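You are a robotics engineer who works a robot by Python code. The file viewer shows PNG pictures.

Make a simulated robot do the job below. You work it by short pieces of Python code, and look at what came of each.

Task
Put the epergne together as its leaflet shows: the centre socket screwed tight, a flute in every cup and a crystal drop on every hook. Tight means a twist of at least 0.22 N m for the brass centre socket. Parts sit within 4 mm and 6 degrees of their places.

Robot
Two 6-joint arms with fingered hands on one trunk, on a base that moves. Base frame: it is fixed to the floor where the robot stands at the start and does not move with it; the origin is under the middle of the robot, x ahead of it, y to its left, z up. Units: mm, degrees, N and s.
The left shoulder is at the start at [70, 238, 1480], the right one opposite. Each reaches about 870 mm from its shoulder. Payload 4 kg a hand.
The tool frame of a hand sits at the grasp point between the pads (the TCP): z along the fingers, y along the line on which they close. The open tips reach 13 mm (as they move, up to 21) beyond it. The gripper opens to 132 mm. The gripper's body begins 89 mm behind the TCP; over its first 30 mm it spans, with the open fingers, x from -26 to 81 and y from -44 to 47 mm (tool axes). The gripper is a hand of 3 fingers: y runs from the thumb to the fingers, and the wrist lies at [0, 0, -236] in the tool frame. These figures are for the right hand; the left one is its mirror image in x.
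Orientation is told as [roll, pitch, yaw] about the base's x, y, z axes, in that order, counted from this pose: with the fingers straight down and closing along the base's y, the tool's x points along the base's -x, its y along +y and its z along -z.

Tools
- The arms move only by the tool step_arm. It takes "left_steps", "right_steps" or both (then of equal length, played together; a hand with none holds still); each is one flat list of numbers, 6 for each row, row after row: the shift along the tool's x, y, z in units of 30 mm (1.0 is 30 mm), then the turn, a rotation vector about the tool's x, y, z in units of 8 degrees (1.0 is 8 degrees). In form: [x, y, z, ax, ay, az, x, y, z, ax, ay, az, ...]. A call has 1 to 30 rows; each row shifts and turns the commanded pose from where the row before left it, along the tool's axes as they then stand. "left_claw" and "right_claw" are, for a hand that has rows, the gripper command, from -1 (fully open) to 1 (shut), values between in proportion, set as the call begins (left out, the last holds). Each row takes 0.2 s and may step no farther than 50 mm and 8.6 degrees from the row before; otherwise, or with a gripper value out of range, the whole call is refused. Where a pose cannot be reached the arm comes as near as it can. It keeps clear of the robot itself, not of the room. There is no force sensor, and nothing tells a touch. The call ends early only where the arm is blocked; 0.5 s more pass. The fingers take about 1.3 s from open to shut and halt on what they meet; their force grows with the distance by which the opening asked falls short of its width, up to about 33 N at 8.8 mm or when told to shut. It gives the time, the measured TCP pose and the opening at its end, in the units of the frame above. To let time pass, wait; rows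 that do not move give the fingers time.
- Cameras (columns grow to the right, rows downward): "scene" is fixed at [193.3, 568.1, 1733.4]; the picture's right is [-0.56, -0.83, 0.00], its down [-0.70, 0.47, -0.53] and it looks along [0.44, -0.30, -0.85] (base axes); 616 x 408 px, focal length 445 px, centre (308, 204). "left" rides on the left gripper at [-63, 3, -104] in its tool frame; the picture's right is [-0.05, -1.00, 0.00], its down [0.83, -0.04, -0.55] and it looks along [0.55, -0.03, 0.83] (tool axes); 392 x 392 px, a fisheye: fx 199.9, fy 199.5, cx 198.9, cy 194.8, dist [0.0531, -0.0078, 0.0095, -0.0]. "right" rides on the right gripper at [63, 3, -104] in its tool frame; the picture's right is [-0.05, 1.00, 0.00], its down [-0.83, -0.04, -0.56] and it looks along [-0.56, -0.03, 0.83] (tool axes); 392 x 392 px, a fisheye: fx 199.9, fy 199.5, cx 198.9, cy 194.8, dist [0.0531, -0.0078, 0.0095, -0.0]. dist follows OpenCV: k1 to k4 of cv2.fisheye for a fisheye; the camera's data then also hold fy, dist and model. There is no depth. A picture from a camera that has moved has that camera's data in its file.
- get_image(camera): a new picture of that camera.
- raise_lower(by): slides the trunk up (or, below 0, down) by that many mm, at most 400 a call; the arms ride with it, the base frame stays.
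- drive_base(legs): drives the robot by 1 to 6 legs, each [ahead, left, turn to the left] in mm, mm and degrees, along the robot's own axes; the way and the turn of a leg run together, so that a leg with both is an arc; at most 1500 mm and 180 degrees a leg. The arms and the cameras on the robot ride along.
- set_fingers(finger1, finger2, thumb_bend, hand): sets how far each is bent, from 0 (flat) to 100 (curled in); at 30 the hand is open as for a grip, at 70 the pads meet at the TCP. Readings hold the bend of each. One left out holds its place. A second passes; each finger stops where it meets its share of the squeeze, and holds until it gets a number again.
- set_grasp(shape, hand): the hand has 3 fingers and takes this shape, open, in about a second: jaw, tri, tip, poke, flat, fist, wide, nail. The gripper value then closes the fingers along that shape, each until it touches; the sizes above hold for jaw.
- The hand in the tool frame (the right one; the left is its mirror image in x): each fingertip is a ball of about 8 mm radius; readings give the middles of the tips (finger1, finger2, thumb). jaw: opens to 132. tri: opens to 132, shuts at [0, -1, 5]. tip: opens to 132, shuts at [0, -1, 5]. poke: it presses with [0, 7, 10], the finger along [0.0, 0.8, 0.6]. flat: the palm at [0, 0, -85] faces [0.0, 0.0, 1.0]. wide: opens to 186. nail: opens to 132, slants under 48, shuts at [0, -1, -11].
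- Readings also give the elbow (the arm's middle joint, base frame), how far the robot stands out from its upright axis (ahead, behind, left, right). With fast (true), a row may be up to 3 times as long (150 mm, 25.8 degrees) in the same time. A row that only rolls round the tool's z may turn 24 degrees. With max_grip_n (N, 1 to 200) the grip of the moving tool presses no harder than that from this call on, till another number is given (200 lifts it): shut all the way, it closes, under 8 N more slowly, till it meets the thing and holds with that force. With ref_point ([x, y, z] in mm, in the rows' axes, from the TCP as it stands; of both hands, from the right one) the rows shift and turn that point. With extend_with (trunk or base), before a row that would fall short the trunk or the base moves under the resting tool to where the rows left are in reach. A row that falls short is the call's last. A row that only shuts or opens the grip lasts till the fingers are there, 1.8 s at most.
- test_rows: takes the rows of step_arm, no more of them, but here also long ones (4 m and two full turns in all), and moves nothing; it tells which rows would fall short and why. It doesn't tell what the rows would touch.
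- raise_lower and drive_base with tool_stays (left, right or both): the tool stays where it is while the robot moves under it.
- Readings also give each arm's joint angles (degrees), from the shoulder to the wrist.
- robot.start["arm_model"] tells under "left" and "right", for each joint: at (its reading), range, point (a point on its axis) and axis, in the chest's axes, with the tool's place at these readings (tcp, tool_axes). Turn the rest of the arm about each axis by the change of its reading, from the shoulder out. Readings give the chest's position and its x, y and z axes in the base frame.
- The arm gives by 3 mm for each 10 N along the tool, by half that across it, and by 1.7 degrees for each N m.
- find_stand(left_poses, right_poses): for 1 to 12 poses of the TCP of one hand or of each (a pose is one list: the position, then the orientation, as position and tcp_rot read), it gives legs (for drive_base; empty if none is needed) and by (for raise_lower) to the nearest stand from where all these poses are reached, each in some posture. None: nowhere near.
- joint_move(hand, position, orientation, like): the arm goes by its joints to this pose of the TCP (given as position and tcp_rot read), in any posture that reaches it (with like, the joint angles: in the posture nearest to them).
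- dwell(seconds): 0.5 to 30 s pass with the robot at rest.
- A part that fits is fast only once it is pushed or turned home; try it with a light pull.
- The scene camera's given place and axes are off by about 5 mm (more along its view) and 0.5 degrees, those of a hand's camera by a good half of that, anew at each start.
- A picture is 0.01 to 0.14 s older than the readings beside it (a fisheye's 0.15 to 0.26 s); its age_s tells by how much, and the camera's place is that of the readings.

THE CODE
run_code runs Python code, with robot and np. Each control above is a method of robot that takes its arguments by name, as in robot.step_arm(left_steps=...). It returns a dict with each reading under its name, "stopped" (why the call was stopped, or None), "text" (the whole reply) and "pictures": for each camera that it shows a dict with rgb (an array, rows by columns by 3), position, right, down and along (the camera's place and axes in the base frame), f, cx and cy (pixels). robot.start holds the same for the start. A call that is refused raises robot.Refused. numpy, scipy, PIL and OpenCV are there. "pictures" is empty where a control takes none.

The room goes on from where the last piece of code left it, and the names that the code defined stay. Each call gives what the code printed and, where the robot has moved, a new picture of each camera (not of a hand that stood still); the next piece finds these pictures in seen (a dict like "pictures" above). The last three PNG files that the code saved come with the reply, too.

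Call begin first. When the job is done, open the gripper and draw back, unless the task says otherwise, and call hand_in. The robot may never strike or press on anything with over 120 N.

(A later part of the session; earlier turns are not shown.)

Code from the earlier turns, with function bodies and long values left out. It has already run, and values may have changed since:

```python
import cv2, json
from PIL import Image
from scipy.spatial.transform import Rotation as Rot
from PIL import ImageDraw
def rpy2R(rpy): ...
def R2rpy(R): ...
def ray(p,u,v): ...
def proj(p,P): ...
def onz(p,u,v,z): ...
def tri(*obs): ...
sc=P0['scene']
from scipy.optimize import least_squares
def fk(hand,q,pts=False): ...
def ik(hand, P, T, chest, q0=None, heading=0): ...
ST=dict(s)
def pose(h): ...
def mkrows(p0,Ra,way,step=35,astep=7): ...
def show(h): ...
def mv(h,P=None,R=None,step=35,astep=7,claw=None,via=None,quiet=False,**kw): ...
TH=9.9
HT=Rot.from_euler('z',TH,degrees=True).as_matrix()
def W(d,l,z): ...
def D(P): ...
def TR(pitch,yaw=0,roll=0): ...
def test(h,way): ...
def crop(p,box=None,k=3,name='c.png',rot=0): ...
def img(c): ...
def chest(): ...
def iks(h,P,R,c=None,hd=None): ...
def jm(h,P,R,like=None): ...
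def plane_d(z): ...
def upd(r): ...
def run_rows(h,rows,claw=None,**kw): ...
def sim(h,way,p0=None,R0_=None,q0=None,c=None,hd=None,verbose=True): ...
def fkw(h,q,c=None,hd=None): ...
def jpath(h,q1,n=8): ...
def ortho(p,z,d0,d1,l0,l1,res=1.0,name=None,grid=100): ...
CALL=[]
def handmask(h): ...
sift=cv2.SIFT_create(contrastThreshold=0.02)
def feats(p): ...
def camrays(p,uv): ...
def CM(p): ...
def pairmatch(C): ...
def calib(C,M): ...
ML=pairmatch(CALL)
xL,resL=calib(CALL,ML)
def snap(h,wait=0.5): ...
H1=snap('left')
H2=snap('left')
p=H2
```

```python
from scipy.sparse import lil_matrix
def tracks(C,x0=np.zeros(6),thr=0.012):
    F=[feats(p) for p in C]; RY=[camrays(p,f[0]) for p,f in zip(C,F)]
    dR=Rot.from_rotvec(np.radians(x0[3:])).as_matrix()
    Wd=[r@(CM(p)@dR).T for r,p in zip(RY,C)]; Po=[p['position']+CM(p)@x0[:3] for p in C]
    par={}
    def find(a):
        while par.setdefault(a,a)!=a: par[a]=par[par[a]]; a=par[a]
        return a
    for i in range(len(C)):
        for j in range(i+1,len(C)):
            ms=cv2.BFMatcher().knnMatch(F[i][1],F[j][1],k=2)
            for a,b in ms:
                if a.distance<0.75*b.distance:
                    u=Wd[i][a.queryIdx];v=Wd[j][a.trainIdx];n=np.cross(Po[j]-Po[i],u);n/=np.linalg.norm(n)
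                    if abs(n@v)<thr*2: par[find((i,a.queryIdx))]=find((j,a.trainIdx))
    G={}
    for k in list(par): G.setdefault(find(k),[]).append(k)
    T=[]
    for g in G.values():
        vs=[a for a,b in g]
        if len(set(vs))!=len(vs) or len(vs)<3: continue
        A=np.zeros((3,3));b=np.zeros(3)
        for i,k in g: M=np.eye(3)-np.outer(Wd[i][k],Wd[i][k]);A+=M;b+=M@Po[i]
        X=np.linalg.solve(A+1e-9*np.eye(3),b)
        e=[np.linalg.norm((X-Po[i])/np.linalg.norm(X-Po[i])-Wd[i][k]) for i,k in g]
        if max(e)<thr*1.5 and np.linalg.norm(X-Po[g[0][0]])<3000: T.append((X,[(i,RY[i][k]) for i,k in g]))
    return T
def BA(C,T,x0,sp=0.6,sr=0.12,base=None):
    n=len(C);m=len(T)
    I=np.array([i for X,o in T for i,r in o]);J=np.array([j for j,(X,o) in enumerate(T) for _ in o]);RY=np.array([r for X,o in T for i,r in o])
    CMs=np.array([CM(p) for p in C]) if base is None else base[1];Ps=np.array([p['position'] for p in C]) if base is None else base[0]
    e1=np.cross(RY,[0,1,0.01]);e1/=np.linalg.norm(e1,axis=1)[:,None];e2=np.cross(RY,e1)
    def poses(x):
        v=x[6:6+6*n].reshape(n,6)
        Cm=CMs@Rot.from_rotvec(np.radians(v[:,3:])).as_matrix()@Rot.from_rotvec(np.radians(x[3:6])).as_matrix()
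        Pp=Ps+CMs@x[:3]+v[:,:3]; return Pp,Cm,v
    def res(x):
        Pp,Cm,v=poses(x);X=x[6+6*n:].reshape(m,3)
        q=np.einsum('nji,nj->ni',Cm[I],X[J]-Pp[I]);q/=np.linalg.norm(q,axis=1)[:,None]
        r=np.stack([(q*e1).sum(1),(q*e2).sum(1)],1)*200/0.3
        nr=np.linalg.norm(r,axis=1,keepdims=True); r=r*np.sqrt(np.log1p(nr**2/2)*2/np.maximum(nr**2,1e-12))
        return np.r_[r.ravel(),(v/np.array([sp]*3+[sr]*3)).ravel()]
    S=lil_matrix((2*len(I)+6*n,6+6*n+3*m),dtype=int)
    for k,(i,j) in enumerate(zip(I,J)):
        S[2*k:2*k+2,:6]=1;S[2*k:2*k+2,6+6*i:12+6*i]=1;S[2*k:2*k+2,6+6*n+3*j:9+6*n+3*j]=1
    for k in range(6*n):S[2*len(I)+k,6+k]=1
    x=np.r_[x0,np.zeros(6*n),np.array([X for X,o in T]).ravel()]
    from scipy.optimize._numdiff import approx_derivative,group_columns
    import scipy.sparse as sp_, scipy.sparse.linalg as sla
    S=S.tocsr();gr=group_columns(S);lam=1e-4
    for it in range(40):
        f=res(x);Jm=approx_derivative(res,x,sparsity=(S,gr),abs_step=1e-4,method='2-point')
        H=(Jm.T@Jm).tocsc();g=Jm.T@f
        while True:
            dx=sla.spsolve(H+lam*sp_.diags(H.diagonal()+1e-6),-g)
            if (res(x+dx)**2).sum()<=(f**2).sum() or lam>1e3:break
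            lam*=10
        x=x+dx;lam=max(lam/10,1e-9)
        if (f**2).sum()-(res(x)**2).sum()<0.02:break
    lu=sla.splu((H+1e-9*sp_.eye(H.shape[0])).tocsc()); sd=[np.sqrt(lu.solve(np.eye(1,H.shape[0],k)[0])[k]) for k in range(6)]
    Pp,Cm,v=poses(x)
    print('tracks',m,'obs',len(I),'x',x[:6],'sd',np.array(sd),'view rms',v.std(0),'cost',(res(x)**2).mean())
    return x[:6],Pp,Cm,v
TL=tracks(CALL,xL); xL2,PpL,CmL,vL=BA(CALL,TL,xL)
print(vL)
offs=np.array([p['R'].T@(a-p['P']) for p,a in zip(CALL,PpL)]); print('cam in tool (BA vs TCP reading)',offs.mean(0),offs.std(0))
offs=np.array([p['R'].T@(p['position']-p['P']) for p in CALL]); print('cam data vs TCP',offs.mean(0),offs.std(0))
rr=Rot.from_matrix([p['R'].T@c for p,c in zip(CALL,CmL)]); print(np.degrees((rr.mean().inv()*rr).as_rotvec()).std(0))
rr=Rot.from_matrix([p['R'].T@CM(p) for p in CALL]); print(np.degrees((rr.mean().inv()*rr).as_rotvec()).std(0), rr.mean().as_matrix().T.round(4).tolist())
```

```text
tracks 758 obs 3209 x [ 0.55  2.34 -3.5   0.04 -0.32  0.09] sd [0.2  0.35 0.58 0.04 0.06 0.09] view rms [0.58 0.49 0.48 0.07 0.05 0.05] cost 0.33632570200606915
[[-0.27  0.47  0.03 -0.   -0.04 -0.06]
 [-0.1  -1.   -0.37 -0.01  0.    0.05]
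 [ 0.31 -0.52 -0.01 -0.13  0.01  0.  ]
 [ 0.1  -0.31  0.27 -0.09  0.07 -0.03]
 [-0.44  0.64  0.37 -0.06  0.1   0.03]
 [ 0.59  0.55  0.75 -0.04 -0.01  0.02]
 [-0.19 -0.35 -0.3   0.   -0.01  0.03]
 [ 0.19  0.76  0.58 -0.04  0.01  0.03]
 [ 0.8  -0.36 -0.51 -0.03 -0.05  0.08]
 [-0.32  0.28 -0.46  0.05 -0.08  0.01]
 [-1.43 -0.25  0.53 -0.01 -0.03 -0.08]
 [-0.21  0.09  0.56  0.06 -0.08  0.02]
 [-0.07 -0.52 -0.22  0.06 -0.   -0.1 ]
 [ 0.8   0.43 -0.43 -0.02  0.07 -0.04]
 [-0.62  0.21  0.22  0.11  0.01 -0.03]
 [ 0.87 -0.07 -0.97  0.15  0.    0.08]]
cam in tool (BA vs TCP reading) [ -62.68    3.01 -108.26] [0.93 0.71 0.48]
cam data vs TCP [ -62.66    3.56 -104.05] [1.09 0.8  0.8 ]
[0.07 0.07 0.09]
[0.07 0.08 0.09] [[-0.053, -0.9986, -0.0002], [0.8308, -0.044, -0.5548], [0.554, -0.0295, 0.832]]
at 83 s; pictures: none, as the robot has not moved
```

```python
NOM={'left':(np.array([-62.8,3.2,-104.0]),Rot.from_matrix(np.array([[-0.0524,-0.9986,0.0],[0.8310,-0.0436,-0.5546],[0.5538,-0.0291,0.8321]]).T).as_matrix()),
     'right':(np.array([62.8,3.2,-104.0]),Rot.from_matrix(np.array([[-0.0524,0.9986,0.0],[-0.8310,-0.0436,-0.5546],[-0.5538,-0.0291,0.8321]]).T).as_matrix())}
XC={'left':xL2.copy(),'right':np.zeros(6)}
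def camtool(h):
    t,Rc=NOM[h]; x=XC[h]
    return t+Rc@x[:3], Rc@Rot.from_rotvec(np.radians(x[3:])).as_matrix()
def setcam(p,pos,Cm):
    q=dict(p); q['position']=np.array(pos); q['right'],q['down'],q['along']=Cm.T; return q
def fix(p,w=0.5):
    h=p['h']; t,Rc=NOM[h]
    Ra=Rot.from_matrix(CM(p)).as_matrix()@Rc.T; Pa=p['position']-Ra@t
    R=Rot.from_matrix([Ra,p['R']]).mean([1-w,w]).as_matrix(); P=(1-w)*Pa+w*p['P']
    t2,R2=camtool(h); q=setcam(p,P+R@t2,R@R2); q['P']=P;q['R']=R; return q
def toolcam(p):  # same picture, camera in tool frame
    t2,R2=camtool(p['h']); return setcam(p,t2,R2)
def circ(c,r,ax=(0,0,1),n=72):
    ax=np.array(ax,float);ax/=np.linalg.norm(ax);u=np.cross(ax,[1,0.01,0] if abs(ax[0])<0.9 else [0,1,0]);u/=np.linalg.norm(u);v=np.cross(ax,u)
    t=np.linspace(0,2*np.pi,n+1); return np.array(c)+r*(np.cos(t)[:,None]*u+np.sin(t)[:,None]*v)
def ball(p,c,r): return circ(c,r,np.array(c)-p['position'])
def view(p,curves=(),box=None,k=None,name=None,ticks=True,size=1100,gamma=1.0):
    H_,W_=p['rgb'].shape[:2]
    if box is None: box=(0,0,W_,H_)
    if len(box)==3: box=(int(round(box[0]-box[2])),int(round(box[1]-box[2])),int(round(box[0]-box[2]))+2*int(box[2]),int(round(box[1]-box[2]))+2*int(box[2]))
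    x0,y0,x1,y1=box; k=k or size/max(x1-x0,y1-y0)
    src=p['rgb'] if gamma==1 else (255*(p['rgb']/255.)**gamma).astype(np.uint8)
    I=Image.fromarray(src).crop(box).resize((int((x1-x0)*k),int((y1-y0)*k)),Image.BICUBIC); dr=ImageDraw.Draw(I,'RGBA')
    cols=[(0,255,0,200),(0,255,255,200),(255,0,255,200),(255,60,60,200),(255,255,255,200)]
    for i,c in enumerate(curves):
        uv=proj(p,np.atleast_2d(c)); xy=(uv-[x0,y0]+0.5)*k
        if len(xy)==1:
            x,y=xy[0]; dr.line([(x-6,y),(x+6,y)],fill=cols[i%5]);dr.line([(x,y-6),(x,y+6)],fill=cols[i%5])
        else: dr.line([tuple(a) for a in xy],fill=cols[i%5],width=1)
    if ticks:
        st=5 if x1-x0<=70 else 10 if x1-x0<=200 else 20
        for u in range(int(np.ceil(x0/st))*st,x1,st): x=(u-x0+.5)*k; dr.line([(x,0),(x,8)],fill=(255,255,0,255)); dr.text((x+2,8),str(u),fill=(255,255,0,255))
        for v in range(int(np.ceil(y0/st))*st,y1,st): y=(v-y0+.5)*k; dr.line([(0,y),(8,y)],fill=(255,255,0,255)); dr.text((10,y-5),str(v),fill=(255,255,0,255))
    if name:I.save(name)
    return I
def tile(L,name,cols=2):
    w=max(i.width for i in L);h=max(i.height for i in L);rows=(len(L)+cols-1)//cols
    T=Image.new('RGB',(w*cols,h*rows))
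    for n,i in enumerate(L):T.paste(i,((n%cols)*w,(n//cols)*h))
    T.save(name)
CF=[setcam(p,a,b) for p,a,b in zip(CALL,PpL,CmL)]
print(np.array([fix(p)['position']-c['position'] for p,c in zip(CALL,CF)]).std(0))
p=toolcam(H1); print(H1['tips'],camtool('left'))
tile([view(p,[ball(p,t,8) for t in H1['tips']],(90,180,40),size=700),view(p,[ball(p,t,8) for t in H1['tips']],(305,190,40),size=700)],'a.png')
# rough triangulation
h1,h2,h3=CF[11],CF[12],CF[15]
k=3.5
def U(x,y): return (x/k-0.5,y/k-0.5)
for n,o in dict(hubbore=[(h1,*U(656,486)),(h2,*U(455,333)),(h3,*U(385,886))],
  sq=[(h1,*U(701,396)),(h2,*U(555,362))],sq2=[(h1,*U(580,437)),(h2,*U(507,240)),(h3,*U(476,879))],
  dishhole=[(h1,*U(52,410)),(h3,*U(994,603))],screw=[(h1,*U(1083,98)),(h2,*U(855,666))],cup=[(h1,*U(1298,641)),(h2,*U(465,937))],
  leafcorner=[(h1,*U(615,826)),(h2,*U(77,322)),(h3,*U(303,514))],hooktip=[(h2,*U(388,815)),(CF[0],177,92)],ring=[(h1,*U(1228,420)),(h2,*U(615,822))],block=[(h1,*U(1322,140)),(h2,*U(852,852))]).items():
    X,e=tri(*o); print(n,D(X),e)
```

```text
[0.46 0.43 0.28]
[[-11.7  74.1   6.9]
 [ 11.8  73.6   5.4]
 [ -0.4 -74.3   3.5]] (array([ -62.82,    2.65, -108.21]), array([[-0.05,  0.83,  0.55],
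       [-1.  , -0.04, -0.02],
       [ 0.  , -0.55,  0.83]]))
hubbore [622.06 184.03 815.81] [0.36 0.28 0.09]
sq [605.02 192.54 800.72] [0.06 0.06]
sq2 [614.08 166.09 804.76] [0.44 0.43 0.22]
dishhole [601.21  -5.16 785.48] [0.28 0.28]
screw [523.78 276.16 786.96] [0.26 0.26]
cup [625.87 317.02 857.45] [0.01 0.01]
leafcorner [758.01 169.68 780.41] [0.02 0.45 0.45]
hooktip [657.93 312.44 821.34] [0.29 0.29]
ring [591.09 312.51 817.5 ] [0.36 0.36]
block [522.41 320.96 818.27] [0.25 0.25]
at 83 s; pictures: a.png
```

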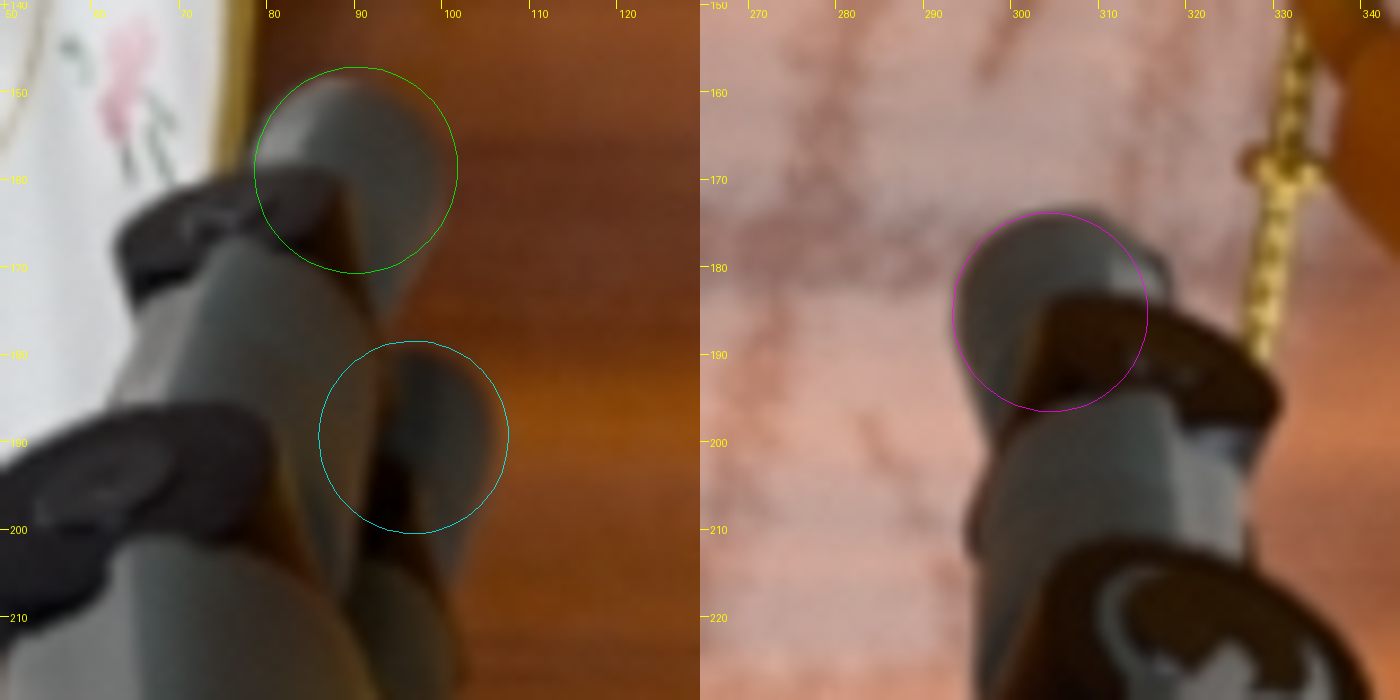

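```python
from scipy.ndimage import map_coordinates, gaussian_filter
def samp(im,uv):
    return np.stack([map_coordinates(im[...,c],[uv[...,1],uv[...,0]],order=1,mode='nearest') for c in range(im.shape[2])],-1)
def edgepts(p,curve,rng=3,mask=None,minc=6,mode='edge',chan=None):
    im=p['rgb'].astype(float) if chan is None else chan(p['rgb'].astype(float))[...,None]
    uv=proj(p,curve); t=np.gradient(uv,axis=0); t/=np.linalg.norm(t,axis=1)[:,None]+1e-9; n=np.stack([t[:,1],-t[:,0]],1)
    ss=np.arange(-rng-1,rng+1.01,0.25); S=uv[:,None]+ss[None,:,None]*n[:,None]
    v=(samp(im,S)+samp(im,S+0.8*t[:,None])+samp(im,S-0.8*t[:,None]))/3
    if mode=='edge': g=np.linalg.norm(v[:,6:]-v[:,:-6],axis=2)/1.5
    elif mode=='pos': g=(v[:,6:]-v[:,:-6])[...,0]/1.5
    elif mode=='neg': g=-(v[:,6:]-v[:,:-6])[...,0]/1.5
    elif mode=='ridge': g=v[:,3:-3,0]-np.minimum(v[:,:1,0],v[:,-1:,0])
    s2=ss[3:-3]; k=g.argmax(1); ok=(k>0)&(k<len(s2)-1)&(g.max(1)>minc)
    k=np.clip(k,1,len(s2)-2); i=np.arange(len(k)); a,b,c=g[i,k-1],g[i,k],g[i,k+1]; off=s2[k]+0.25*0.5*(a-c)/np.minimum(a-2*b+c,-1e-6)
    e=uv+off[:,None]*n
    H_,W_=p['rgb'].shape[:2]; ok&=(e[:,0]>2)&(e[:,0]<W_-3)&(e[:,1]>2)&(e[:,1]<H_-3)
    if mask is not None: ok&=mask[np.clip(e[:,1],0,H_-1).astype(int),np.clip(e[:,0],0,W_-1).astype(int)]>0
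    return e,n,ok
def fitmodel(views,model,x0,rngs=(5,3,2,1.5),masks=True,prior=None,**kw):
    # model(x,p)-> list of curves (Nx3)
    x=np.array(x0,float)
    for rng in rngs:
        O=[]
        for p in views:
            m=(p.get('mask') if p.get('mask') is not None else handmask(p['h']) if masks and 'h' in p else None)
            O.append([edgepts(p,c,rng,m,**kw) for c in model(x,p)])
        def res(x):
            R=[]
            for p,o in zip(views,O):
                for c,(e,n,ok) in zip(model(x,p),o): R.append(((proj(p,c)-e)*n).sum(1)[ok])
            if prior is not None:R.append(prior(x))
            return np.concatenate(R)
        r=least_squares(res,x,loss='cauchy',f_scale=0.4); x=r.x
    sd=np.sqrt(np.diag(np.linalg.pinv(r.jac.T@r.jac)))*0.5
    print('fit',x,'sd',sd,'n',len(r.fun),'med %.2f'%np.median(np.abs(r.fun)))
    return x
mc=lambda x,p:[circ(W(*x[:3]),x[3],n=90)]
V=[CF[i] for i in(0,2,6,7,8,9,10,11,13,14,15)]
blue=lambda im:im[...,2]
xd=fitmodel(V,mc,[601,-5,795,98],rngs=(8,5,3,2),chan=blue)
xg=fitmodel([CF[11],CF[15],CF[14]],mc,[601,-5,786,60],rngs=(5,3,2),chan=lambda im:im[...,0]-im[...,2],mode='ridge')
xh=fitmodel([CF[11],CF[12],CF[10],CF[7],CF[3]],mc,[622,184,803,30],chan=lambda im:im[...,1]-0.6*im[...,0])
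tile([view(CF[15],mc(xd,0)+mc(xg,0),(280,175,105),size=750),view(CF[11],mc(xd,0)+mc(xg,0),(0,20,200,220),size=750),
 view(CF[11],mc(xh,0)+[circ(W(622.06,184.03,815.8),r) for r in(4.5,10)]+[circ(W(622,184,780),30)],(188,133,45),size=750),view(CF[12],mc(xh,0)+[circ(W(622.06,184.03,815.8),r) for r in(4.5,10)]+[circ(W(622,184,780),30)],(137,92,45),size=750)],'a.png')
```

```text
fit [601.24  -5.83 810.86  97.88] sd [0.07 0.21 0.23 0.12] n 571 med 0.13
fit [600.99  -5.1  793.15  63.41] sd [0.1  0.26 0.32 0.11] n 178 med 0.06
fit [622.29 184.1  805.15  30.02] sd [0.08 0.05 0.26 0.05] n 446 med 0.18
at 83 s; pictures: a.png
```

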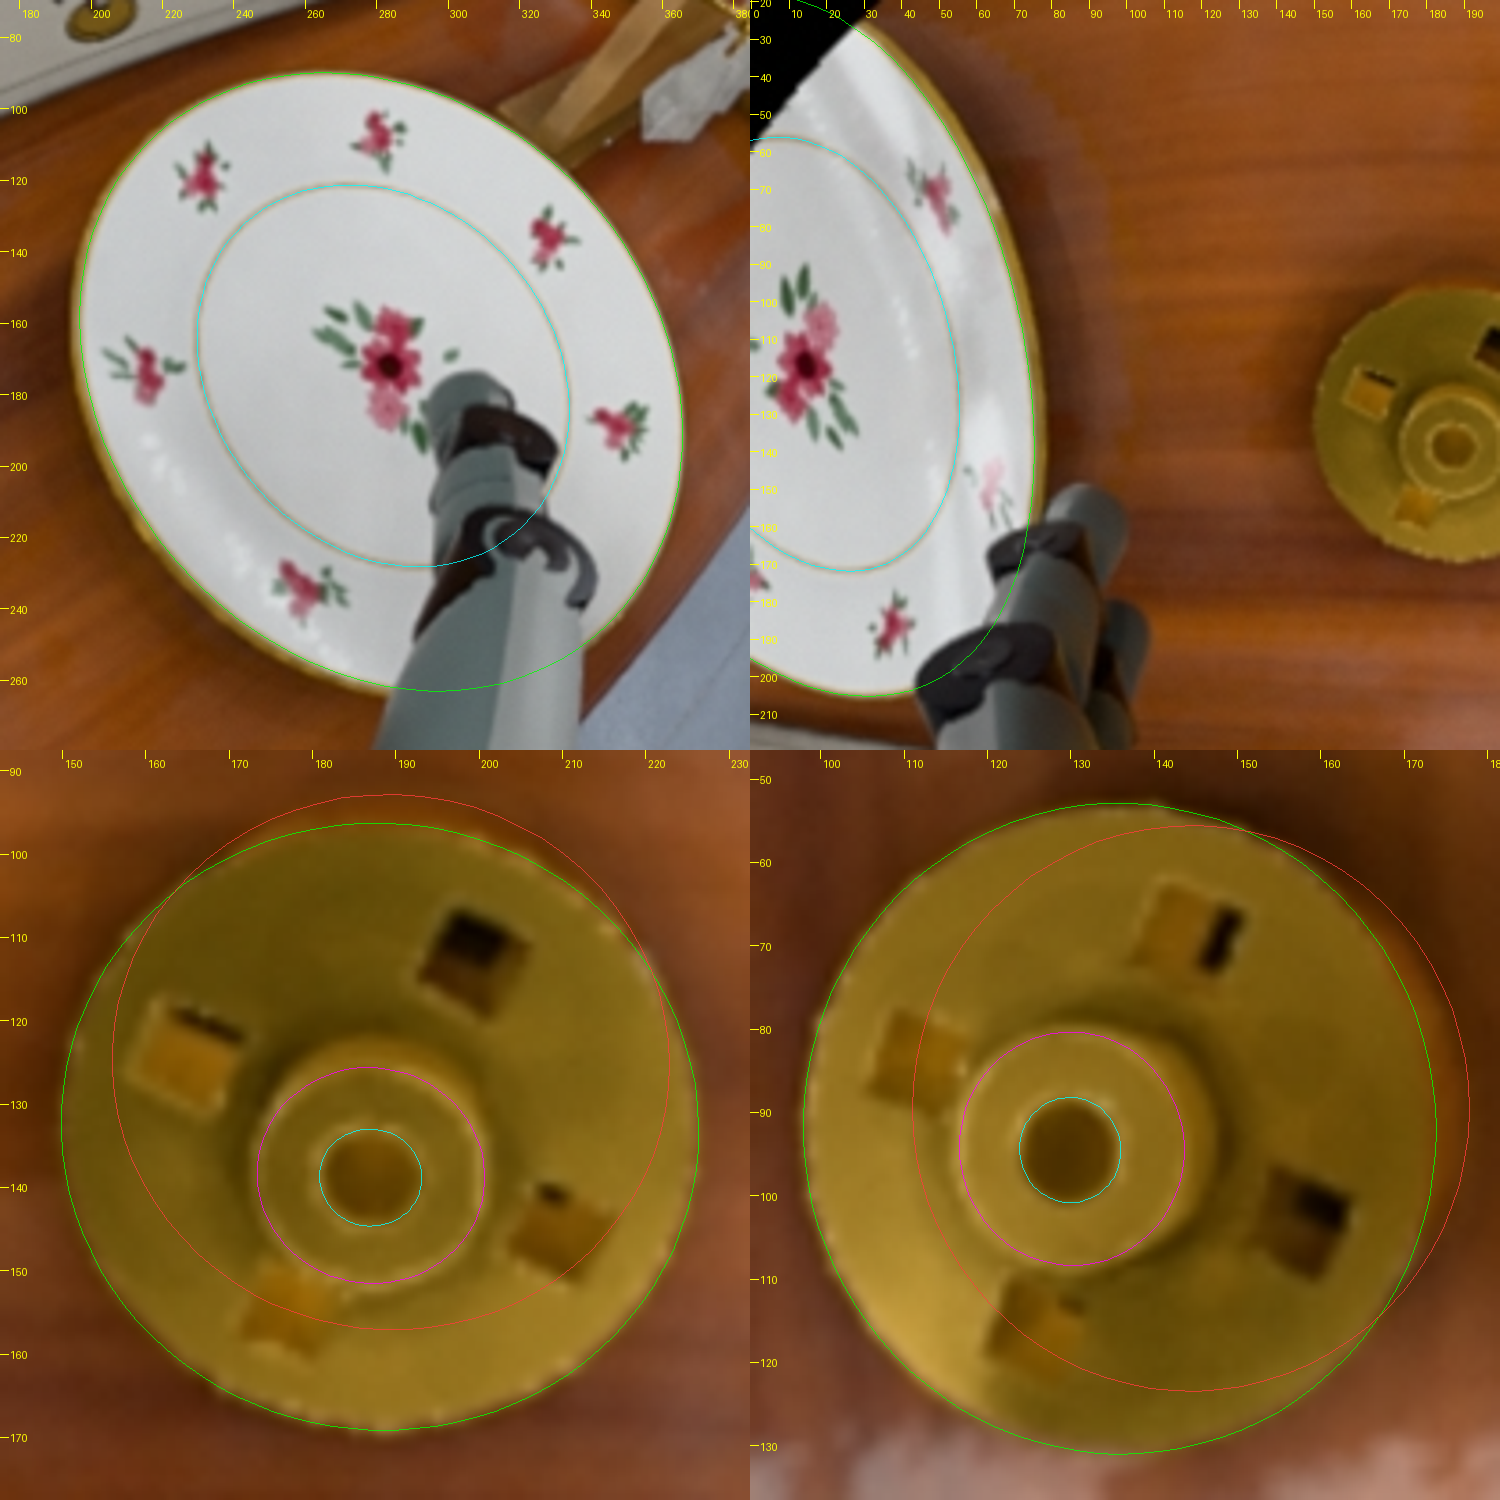

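```python
def go(h,pos,R,via=None,check=True,minq5=8,**kw):
    via=[(W(*p),r) for p,r in (via or [])]
    if check:
        Q,E=sim(h,via+[(W(*pos),R)],verbose=False)
        dq=np.abs(np.diff(np.vstack([ST[h+'_joint angles'],Q]),axis=0)).max()
        if E.max()>2 or np.abs(Q[:,5]).min()<minq5 or dq>35:
            raise RuntimeError('plan bad: err %.1f minq5 %.0f dq %.0f min %s max %s'%(E.max(),np.abs(Q[:,5]).min(),dq,Q.min(0),Q.max(0)))
    kw.setdefault('quiet',True)
    return mv(h,W(*pos),R,via=via,**kw)
def where(h):
    p,R=pose(h); print(h,'dlz',D(p).round(1),'rpy',(R2rpy(HT.T@R)).round(1),'w',ST[h+'_width'],'q',ST[h+'_joint angles'])
def basepos(): 
    x,y,hd=ST['robot x, y, heading']; b=D([x,y,0]); print('base d %.0f l %.0f heading %.1f chest z %.0f'%(b[0],b[1],hd-TH,ST['chest position'][2]))
go('left',(620,260,1000),TR(-40))
CALR=[]
for (pit,yaw,roll),pos in [((0,0,0),(580,-260,1000)),((0,-45,0),(590,-270,990)),((0,45,0),(600,-270,1010)),((0,90,0),(600,-260,990)),((0,135,0),(620,-270,1000)),((0,180,0),(620,-280,1010)),((25,180,0),(660,-240,980)),((50,180,0),(690,-240,990)),((40,215,0),(660,-170,960)),((0,135,0),(600,-270,1010)),((0,45,0),(600,-270,1010)),((-25,30,0),(600,-190,960)),((-35,20,0),(580,-200,920)),((-35,0,0),(560,-250,900))]:
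    try: go('right',pos,TR(pit,yaw,roll))
    except RuntimeError as e: print(pos,e); continue
    CALR.append(snap('right')); 
where('right')
tile([Image.fromarray(c['rgb']) for c in CALR],'a.png',4)
```

```text
(600, -260, 990) plan bad: err 25.0 minq5 107 dq 6 min [   7.36   -0.09    0.     99.22   -0.03 -109.3  -172.  ] max [   8.07    1.99    0.    101.25    4.94 -106.55 -140.04]
(620, -270, 1000) plan bad: err 162.2 minq5 101 dq 6 min [  -1.38    1.52    0.     99.21    1.77 -109.54 -172.  ] max [   9.47   24.44    0.    115.88   38.7  -101.46 -140.35]
(620, -280, 1010) plan bad: err 165.9 minq5 5 dq 107 min [ -65.07    1.81    0.    100.39    2.17 -109.66 -172.  ] max [   9.14  147.      0.    126.31   87.03    5.1  -140.19]
(660, -240, 980) plan bad: err 186.5 minq5 23 dq 106 min [ -66.     -5.03    0.    100.46  -39.02 -108.89 -172.  ] max [  8.14 147.     0.   132.51  30.09 -23.47 -65.57]
(690, -240, 990) plan bad: err 94.6 minq5 3 dq 73 min [ -14.95  -23.      0.     85.99 -164.   -108.46 -172.  ] max [  7.98   3.7    0.   102.5   -2.73  39.7  -98.85]
(660, -170, 960) plan bad: err 124.7 minq5 1 dq 85 min [ -20.73  -23.      0.     87.54 -164.   -108.18 -172.  ] max [  7.47  -0.19   0.   104.88  -1.48  60.42 -87.43]
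(600, -270, 1010) plan bad: err 152.2 minq5 97 dq 6 min [  -7.19    1.58    0.    101.54    1.85 -109.85 -172.  ] max [   8.26   31.3     0.    122.73   42.96  -97.46 -140.34]
right dlz [ 561.1 -249.7  901.2] rpy [ -0.1 -34.9   0.4] w 131.9 q [-23.1, -2.9, 0.0, 104.4, -2.0, -46.2, -91.2]
at 99 s; pictures: scene, right, left, a.png
```

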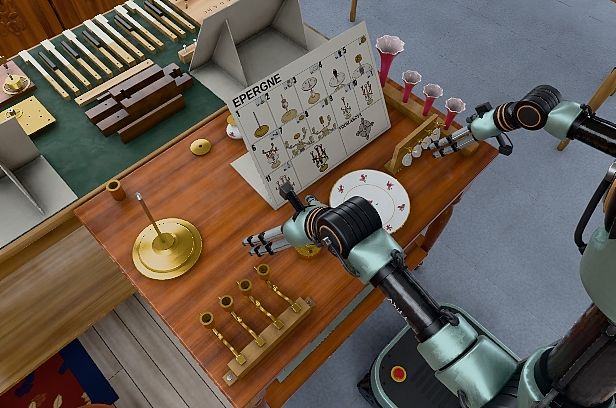

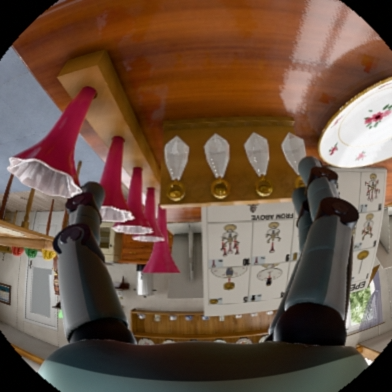

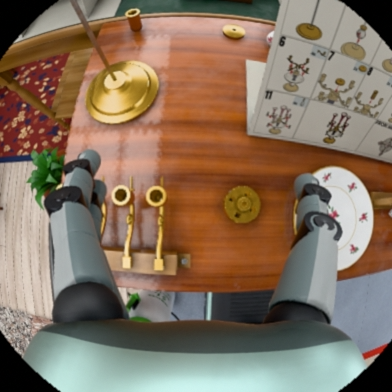

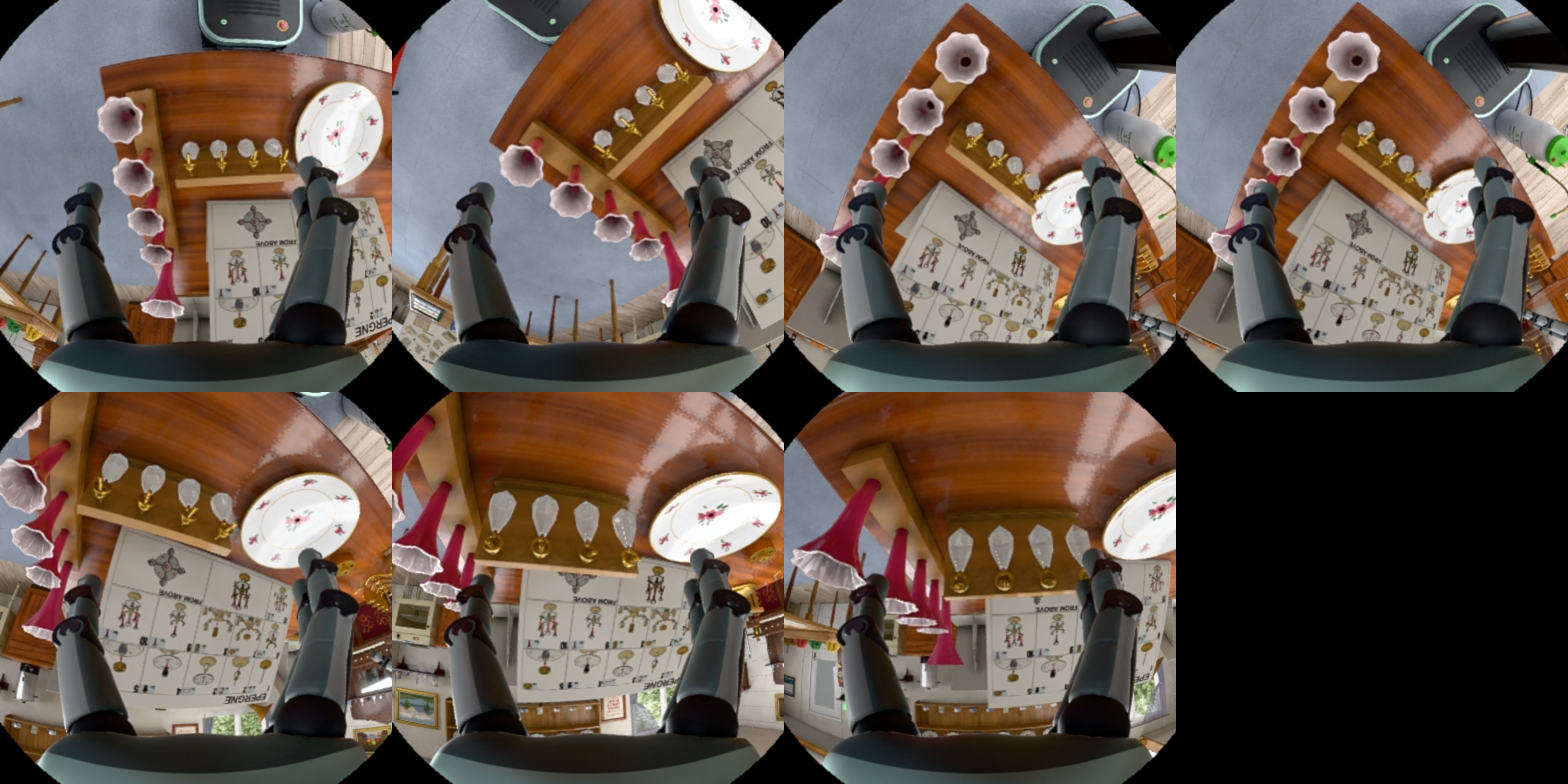

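```python
TRk=tracks(CALR,np.zeros(6),0.02); xR,PpR,CmR,vR=BA(CALR,TRk,np.zeros(6))
CR=[setcam(p,a,b) for p,a,b in zip(CALR,PpR,CmR)]
X,e=tri((CR[0],120,119),(CR[1],129,164),(CR[2],178,57)); print('flute1 rim',D(X),e)
Xb,e=tri((CR[2],181,61),(CR[6],88,93)); print('flute1 bottom',D(Xb),e)
P_,R_=pose('right'); print([D(P_+R_@np.array(t)) for t in ST['right_fingertips']])
tile([view(CR[6],[circ(X,28)],(0,60,160,260),size=750),view(CR[2],[circ(X,28)],(178,57,50),size=750),view(seen['scene'],[circ(X,28)],(420,70,520,170),size=750),view(sc,[circ(X,28)],(420,70,520,170),size=750)],'a.png')
```

```text
tracks 395 obs 1537 x [ 0.46 -2.6  -1.21  0.16  0.38  0.2 ] sd [0.58 0.91 1.14 0.1  0.14 0.15] view rms [0.37 0.5  0.58 0.05 0.04 0.05] cost 0.27903100140448794
flute1 rim [ 548.28 -340.99  891.95] [0.62 0.62 0.15]
flute1 bottom [ 549.75 -343.59  806.42] [1.26 1.26]
[array([ 552.99, -176.46,  889.75]), array([ 573.7 , -175.31,  903.23]), array([ 564.53, -323.68,  896.54])]
at 99 s; pictures: a.png
```

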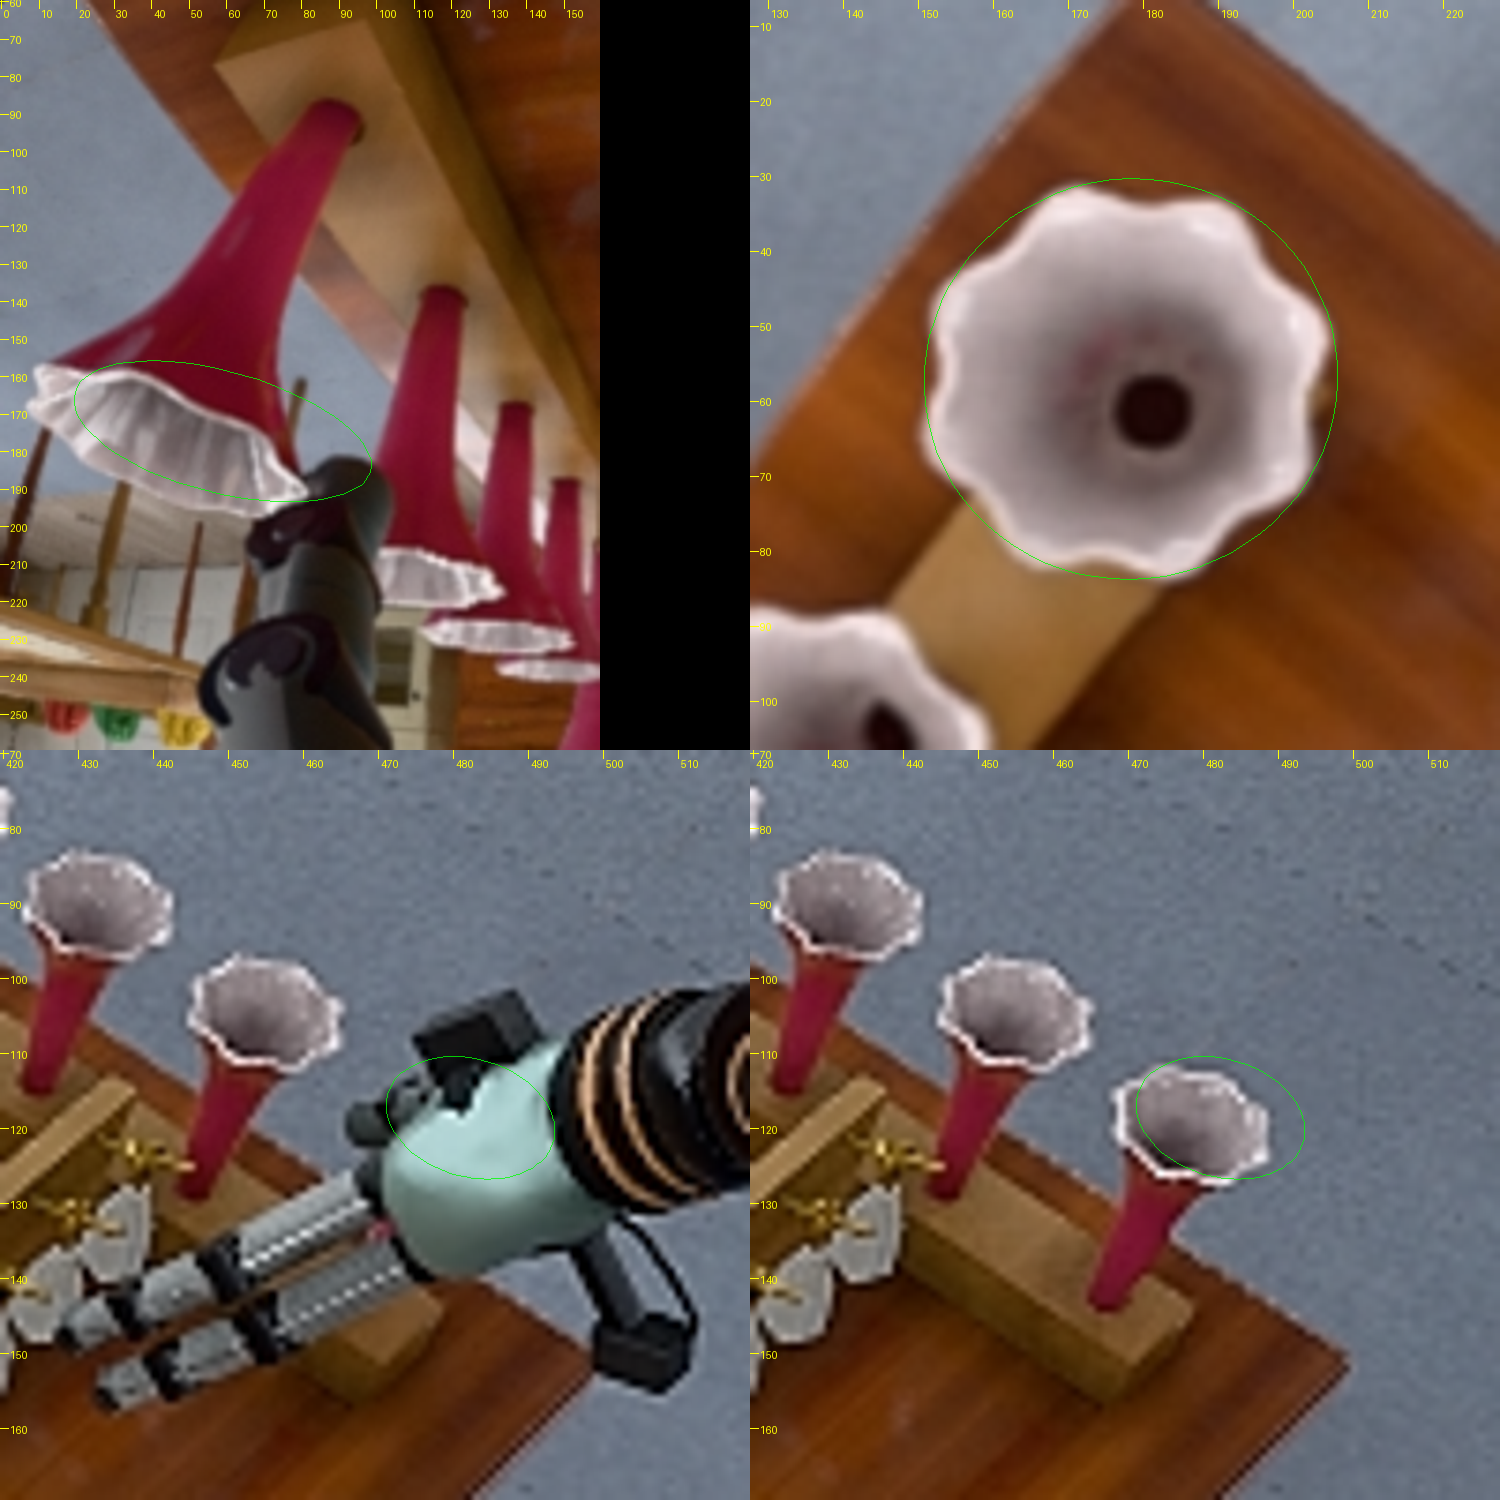

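```python
p0=D(pose('right')[0])
go('right',p0+[6,28,8],TR(-35,3),step=2,astep=1)
F1=snap('right',1.0); XC['right']=xR.copy()
tile([view(fix(F1),[circ(X,28),circ(Xb,8)],(0,40,180,220),size=900)],'a.png',1)
```

```text
at 103 s; pictures: scene, right, a.png
```

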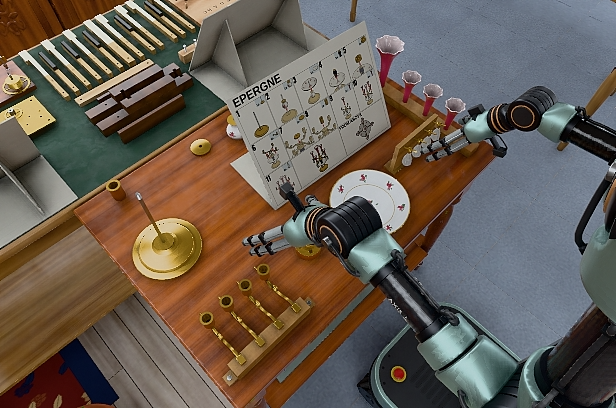

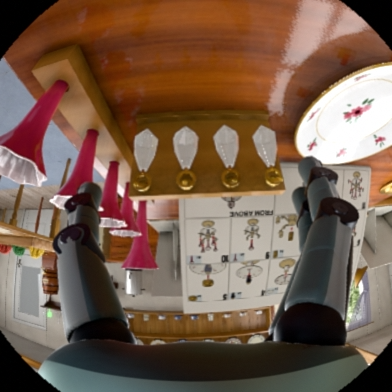

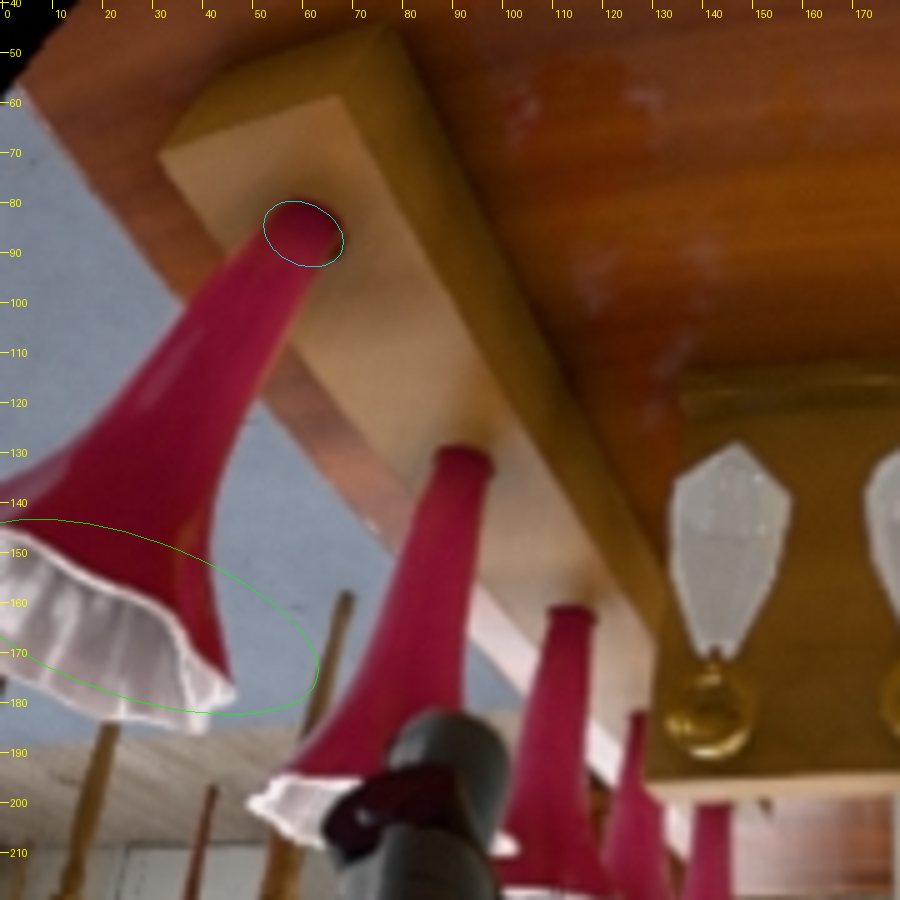

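```python
p0=D(pose('right')[0])
go('right',(570,-220,1010),TR(-30,3),step=20)
go('right',(590,-270,1030),TR(0,0),step=20)
F2=snap('right'); 
go('right',(500,-450,1100),TR(-10,0))
S1=img('scene')
tile([view(fix(F2),[circ(X,28),circ(Xb,8)],(90,60,250,220),size=750),view(CR[0],[circ(X,28),circ(Xb,8)],(90,60,250,220),size=750),view(S1,[],(360,20,510,170),size=750),view(sc,[],(360,20,510,170),size=750)],'a.png')
```

```text
!! right hand out of reach, approached as far as the arm can: row 3 (row 3: the arm would meet the robot's body; short by 6.0 mm and 0.0 degrees)
Traceback (most recent call last):
  File "code29", line 3, in <module>
    go('right',(570,-220,1010),TR(-30,3),step=20)
    ~~^^^^^^^^^^^^^^^^^^^^^^^^^^^^^^^^^^^^^^^^^^^
  File "code26", line 10, in go
    return mv(h,W(*pos),R,via=via,**kw)
  File "code5", line 38, in mv
    r=run_rows(h,rows,claw,**kw)
  File "code14", line 16, in run_rows
    if r['short']: raise RuntimeError('move ended short')
                   ^^^^^^^^^^^^^^^^^^^^^^^^^^^^^^^^^^^^^^
RuntimeError: move ended short
at 104 s; pictures: scene, right
```

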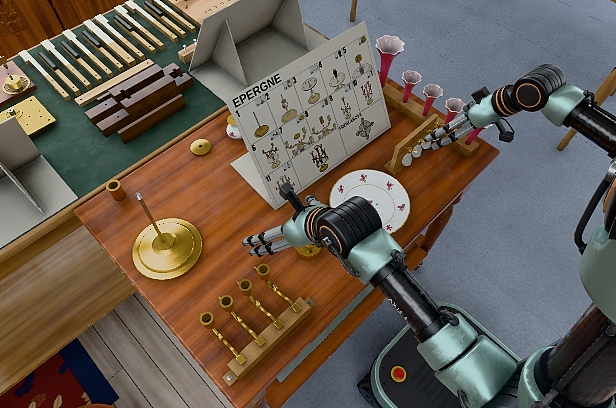

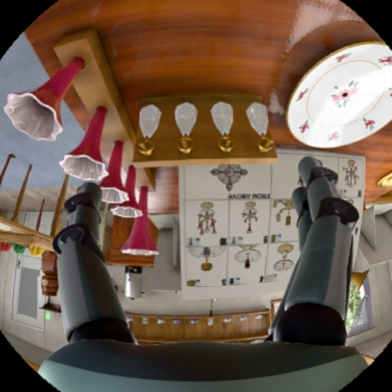

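```python
where('right')
go('right',(580,-245,1010),TR(-25,3),step=20)
go('right',(590,-270,1030),TR(0,0),step=20)
F2=snap('right'); 
go('right',(520,-480,1080),TR(-15,0))
S1=img('scene')
tile([view(fix(F2),[circ(X,28),circ(Xb,8)],(90,60,250,220),size=750),view(CR[0],[circ(X,28),circ(Xb,8)],(90,60,250,220),size=750),view(S1,[],(360,20,510,170),size=750),view(sc,[],(360,20,510,170),size=750)],'a.png')
```

```text
right dlz [ 568.2 -220.1  952.7] rpy [ -0.1 -32.9   3. ] w 131.8 q [-22.3, -9.7, 0.0, 113.8, -4.8, -58.5, -97.8]
Traceback (most recent call last):
  File "code30", line 6, in <module>
    go('right',(520,-480,1080),TR(-15,0))
    ~~^^^^^^^^^^^^^^^^^^^^^^^^^^^^^^^^^^^
  File "code26", line 8, in go
    raise RuntimeError('plan bad: err %.1f minq5 %.0f dq %.0f min %s max %s'%(E.max(),np.abs(Q[:,5]).min(),dq,Q.min(0),Q.max(0)))
RuntimeError: plan bad: err 24.5 minq5 52 dq 27 min [ -33.67    7.64    0.    109.66    8.08 -113.34  -87.  ] max [  5.46  89.99   0.   120.68  63.42 -52.23 -49.27]
at 107 s; pictures: scene, right
```

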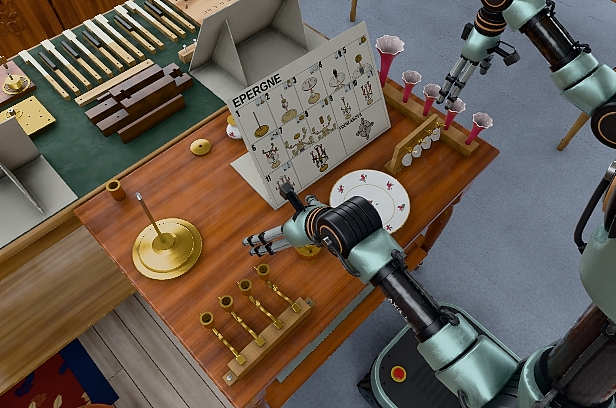

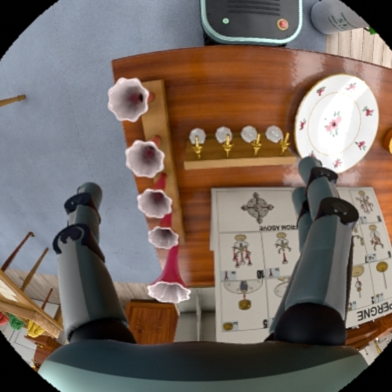

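```python
def claw(h,c,n=1,**kw):
    r=upd(robot.step_arm(**{h+'_steps':[0.0]*(6*n),h+'_claw':float(c)},**kw)); return r
ims=[];JAW=[]
for c in(-1,-0.5,0,0.3,0.6,0.8,1):
    claw('left',c); p=snap('left'); JAW.append(p)
    print(c,ST['left_width'],ST['left_bend'],ST['left_fingertips'])
tile([view(p,[],(30,100,360,340),k=1.6,ticks=False) for p in JAW],'a.png',3)
ims=[]
for sh in('tri','tip','nail'):
    upd(robot.set_grasp(shape=sh,hand='left'))
    for c in(0,0.6,1):
        claw('left',c); p=snap('left'); ims.append(view(p,[],(30,100,360,340),k=1.6,ticks=False)); print(sh,c,ST['left_width'],ST['left_bend'],ST['left_fingertips'])
tile(ims,'b.png',3)
upd(robot.set_grasp(shape='jaw',hand='left'));
```

```text
-1 131.9 [30.0, 30.0, 27.0] [[-11.7, 74.1, 6.9], [11.8, 73.6, 5.4], [-0.4, -74.3, 3.5]]
-0.5 99.1 [40.0, 40.0, 41.0] [[-11.6, 56.0, 6.2], [12.4, 57.2, 6.5], [0.1, -58.3, 4.2]]
0 66.3 [50.0, 50.0, 50.0] [[-11.6, 41.1, 5.8], [11.7, 40.6, 6.2], [0.5, -42.0, 4.4]]
0.3 45.6 [56.0, 56.0, 56.0] [[-12.3, 30.4, 5.4], [12.7, 31.1, 4.6], [0.5, -33.1, 4.2]]
0.6 26.5 [62.0, 62.0, 62.0] [[-11.5, 20.8, 5.6], [12.5, 21.3, 5.0], [-0.1, -21.8, 3.7]]
0.8 13.2 [66.0, 66.0, 66.0] [[-12.0, 14.0, 4.7], [11.9, 13.9, 5.4], [1.1, -15.4, 3.8]]
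1 0.0 [74.0, 74.0, 74.0] [[-12.3, -0.4, 2.2], [12.0, -0.5, 2.2], [-0.3, 1.5, 0.3]]
tri 0 65.8 [50.0, 50.0, 50.0] [[-11.9, 41.0, 5.0], [11.5, 40.5, 4.6], [-0.4, -42.3, 3.6]]
tri 0.6 26.4 [62.0, 62.0, 62.0] [[-12.0, 21.6, 5.1], [11.9, 21.1, 4.2], [-0.4, -21.2, 4.2]]
tri 1 0.0 [74.0, 74.0, 75.0] [[-11.7, -0.6, 2.2], [12.3, 0.5, 2.0], [-0.5, 1.0, -0.3]]
tip 0 65.7 [50.0, 50.0, 50.0] [[-12.2, 40.8, 5.2], [12.1, 40.5, 4.4], [0.4, -41.7, 4.3]]
tip 0.6 25.8 [62.0, 62.0, 62.0] [[-11.5, 21.5, 5.1], [12.4, 20.9, 5.2], [0.0, -22.9, 4.0]]
tip 1 0.1 [74.0, 74.0, 74.0] [[-11.7, -0.3, 1.9], [12.1, 0.0, 2.6], [-0.1, 2.0, -0.3]]
nail 0 66.2 [51.0, 51.0, 45.0] [[-12.6, 40.9, 0.8], [12.4, 41.0, 1.9], [0.0, -42.1, -0.2]]
nail 0.6 26.0 [67.0, 67.0, 51.0] [[-11.4, 21.5, -11.1], [12.2, 21.1, -10.8], [0.2, -22.2, -12.8]]
nail 1 0.0 [79.0, 79.0, 90.0] [[-11.9, 0.0, -12.9], [11.8, -0.1, -13.4], [0.3, -2.0, -14.7]]
at 143 s; pictures: scene, left, a.png, b.png
```

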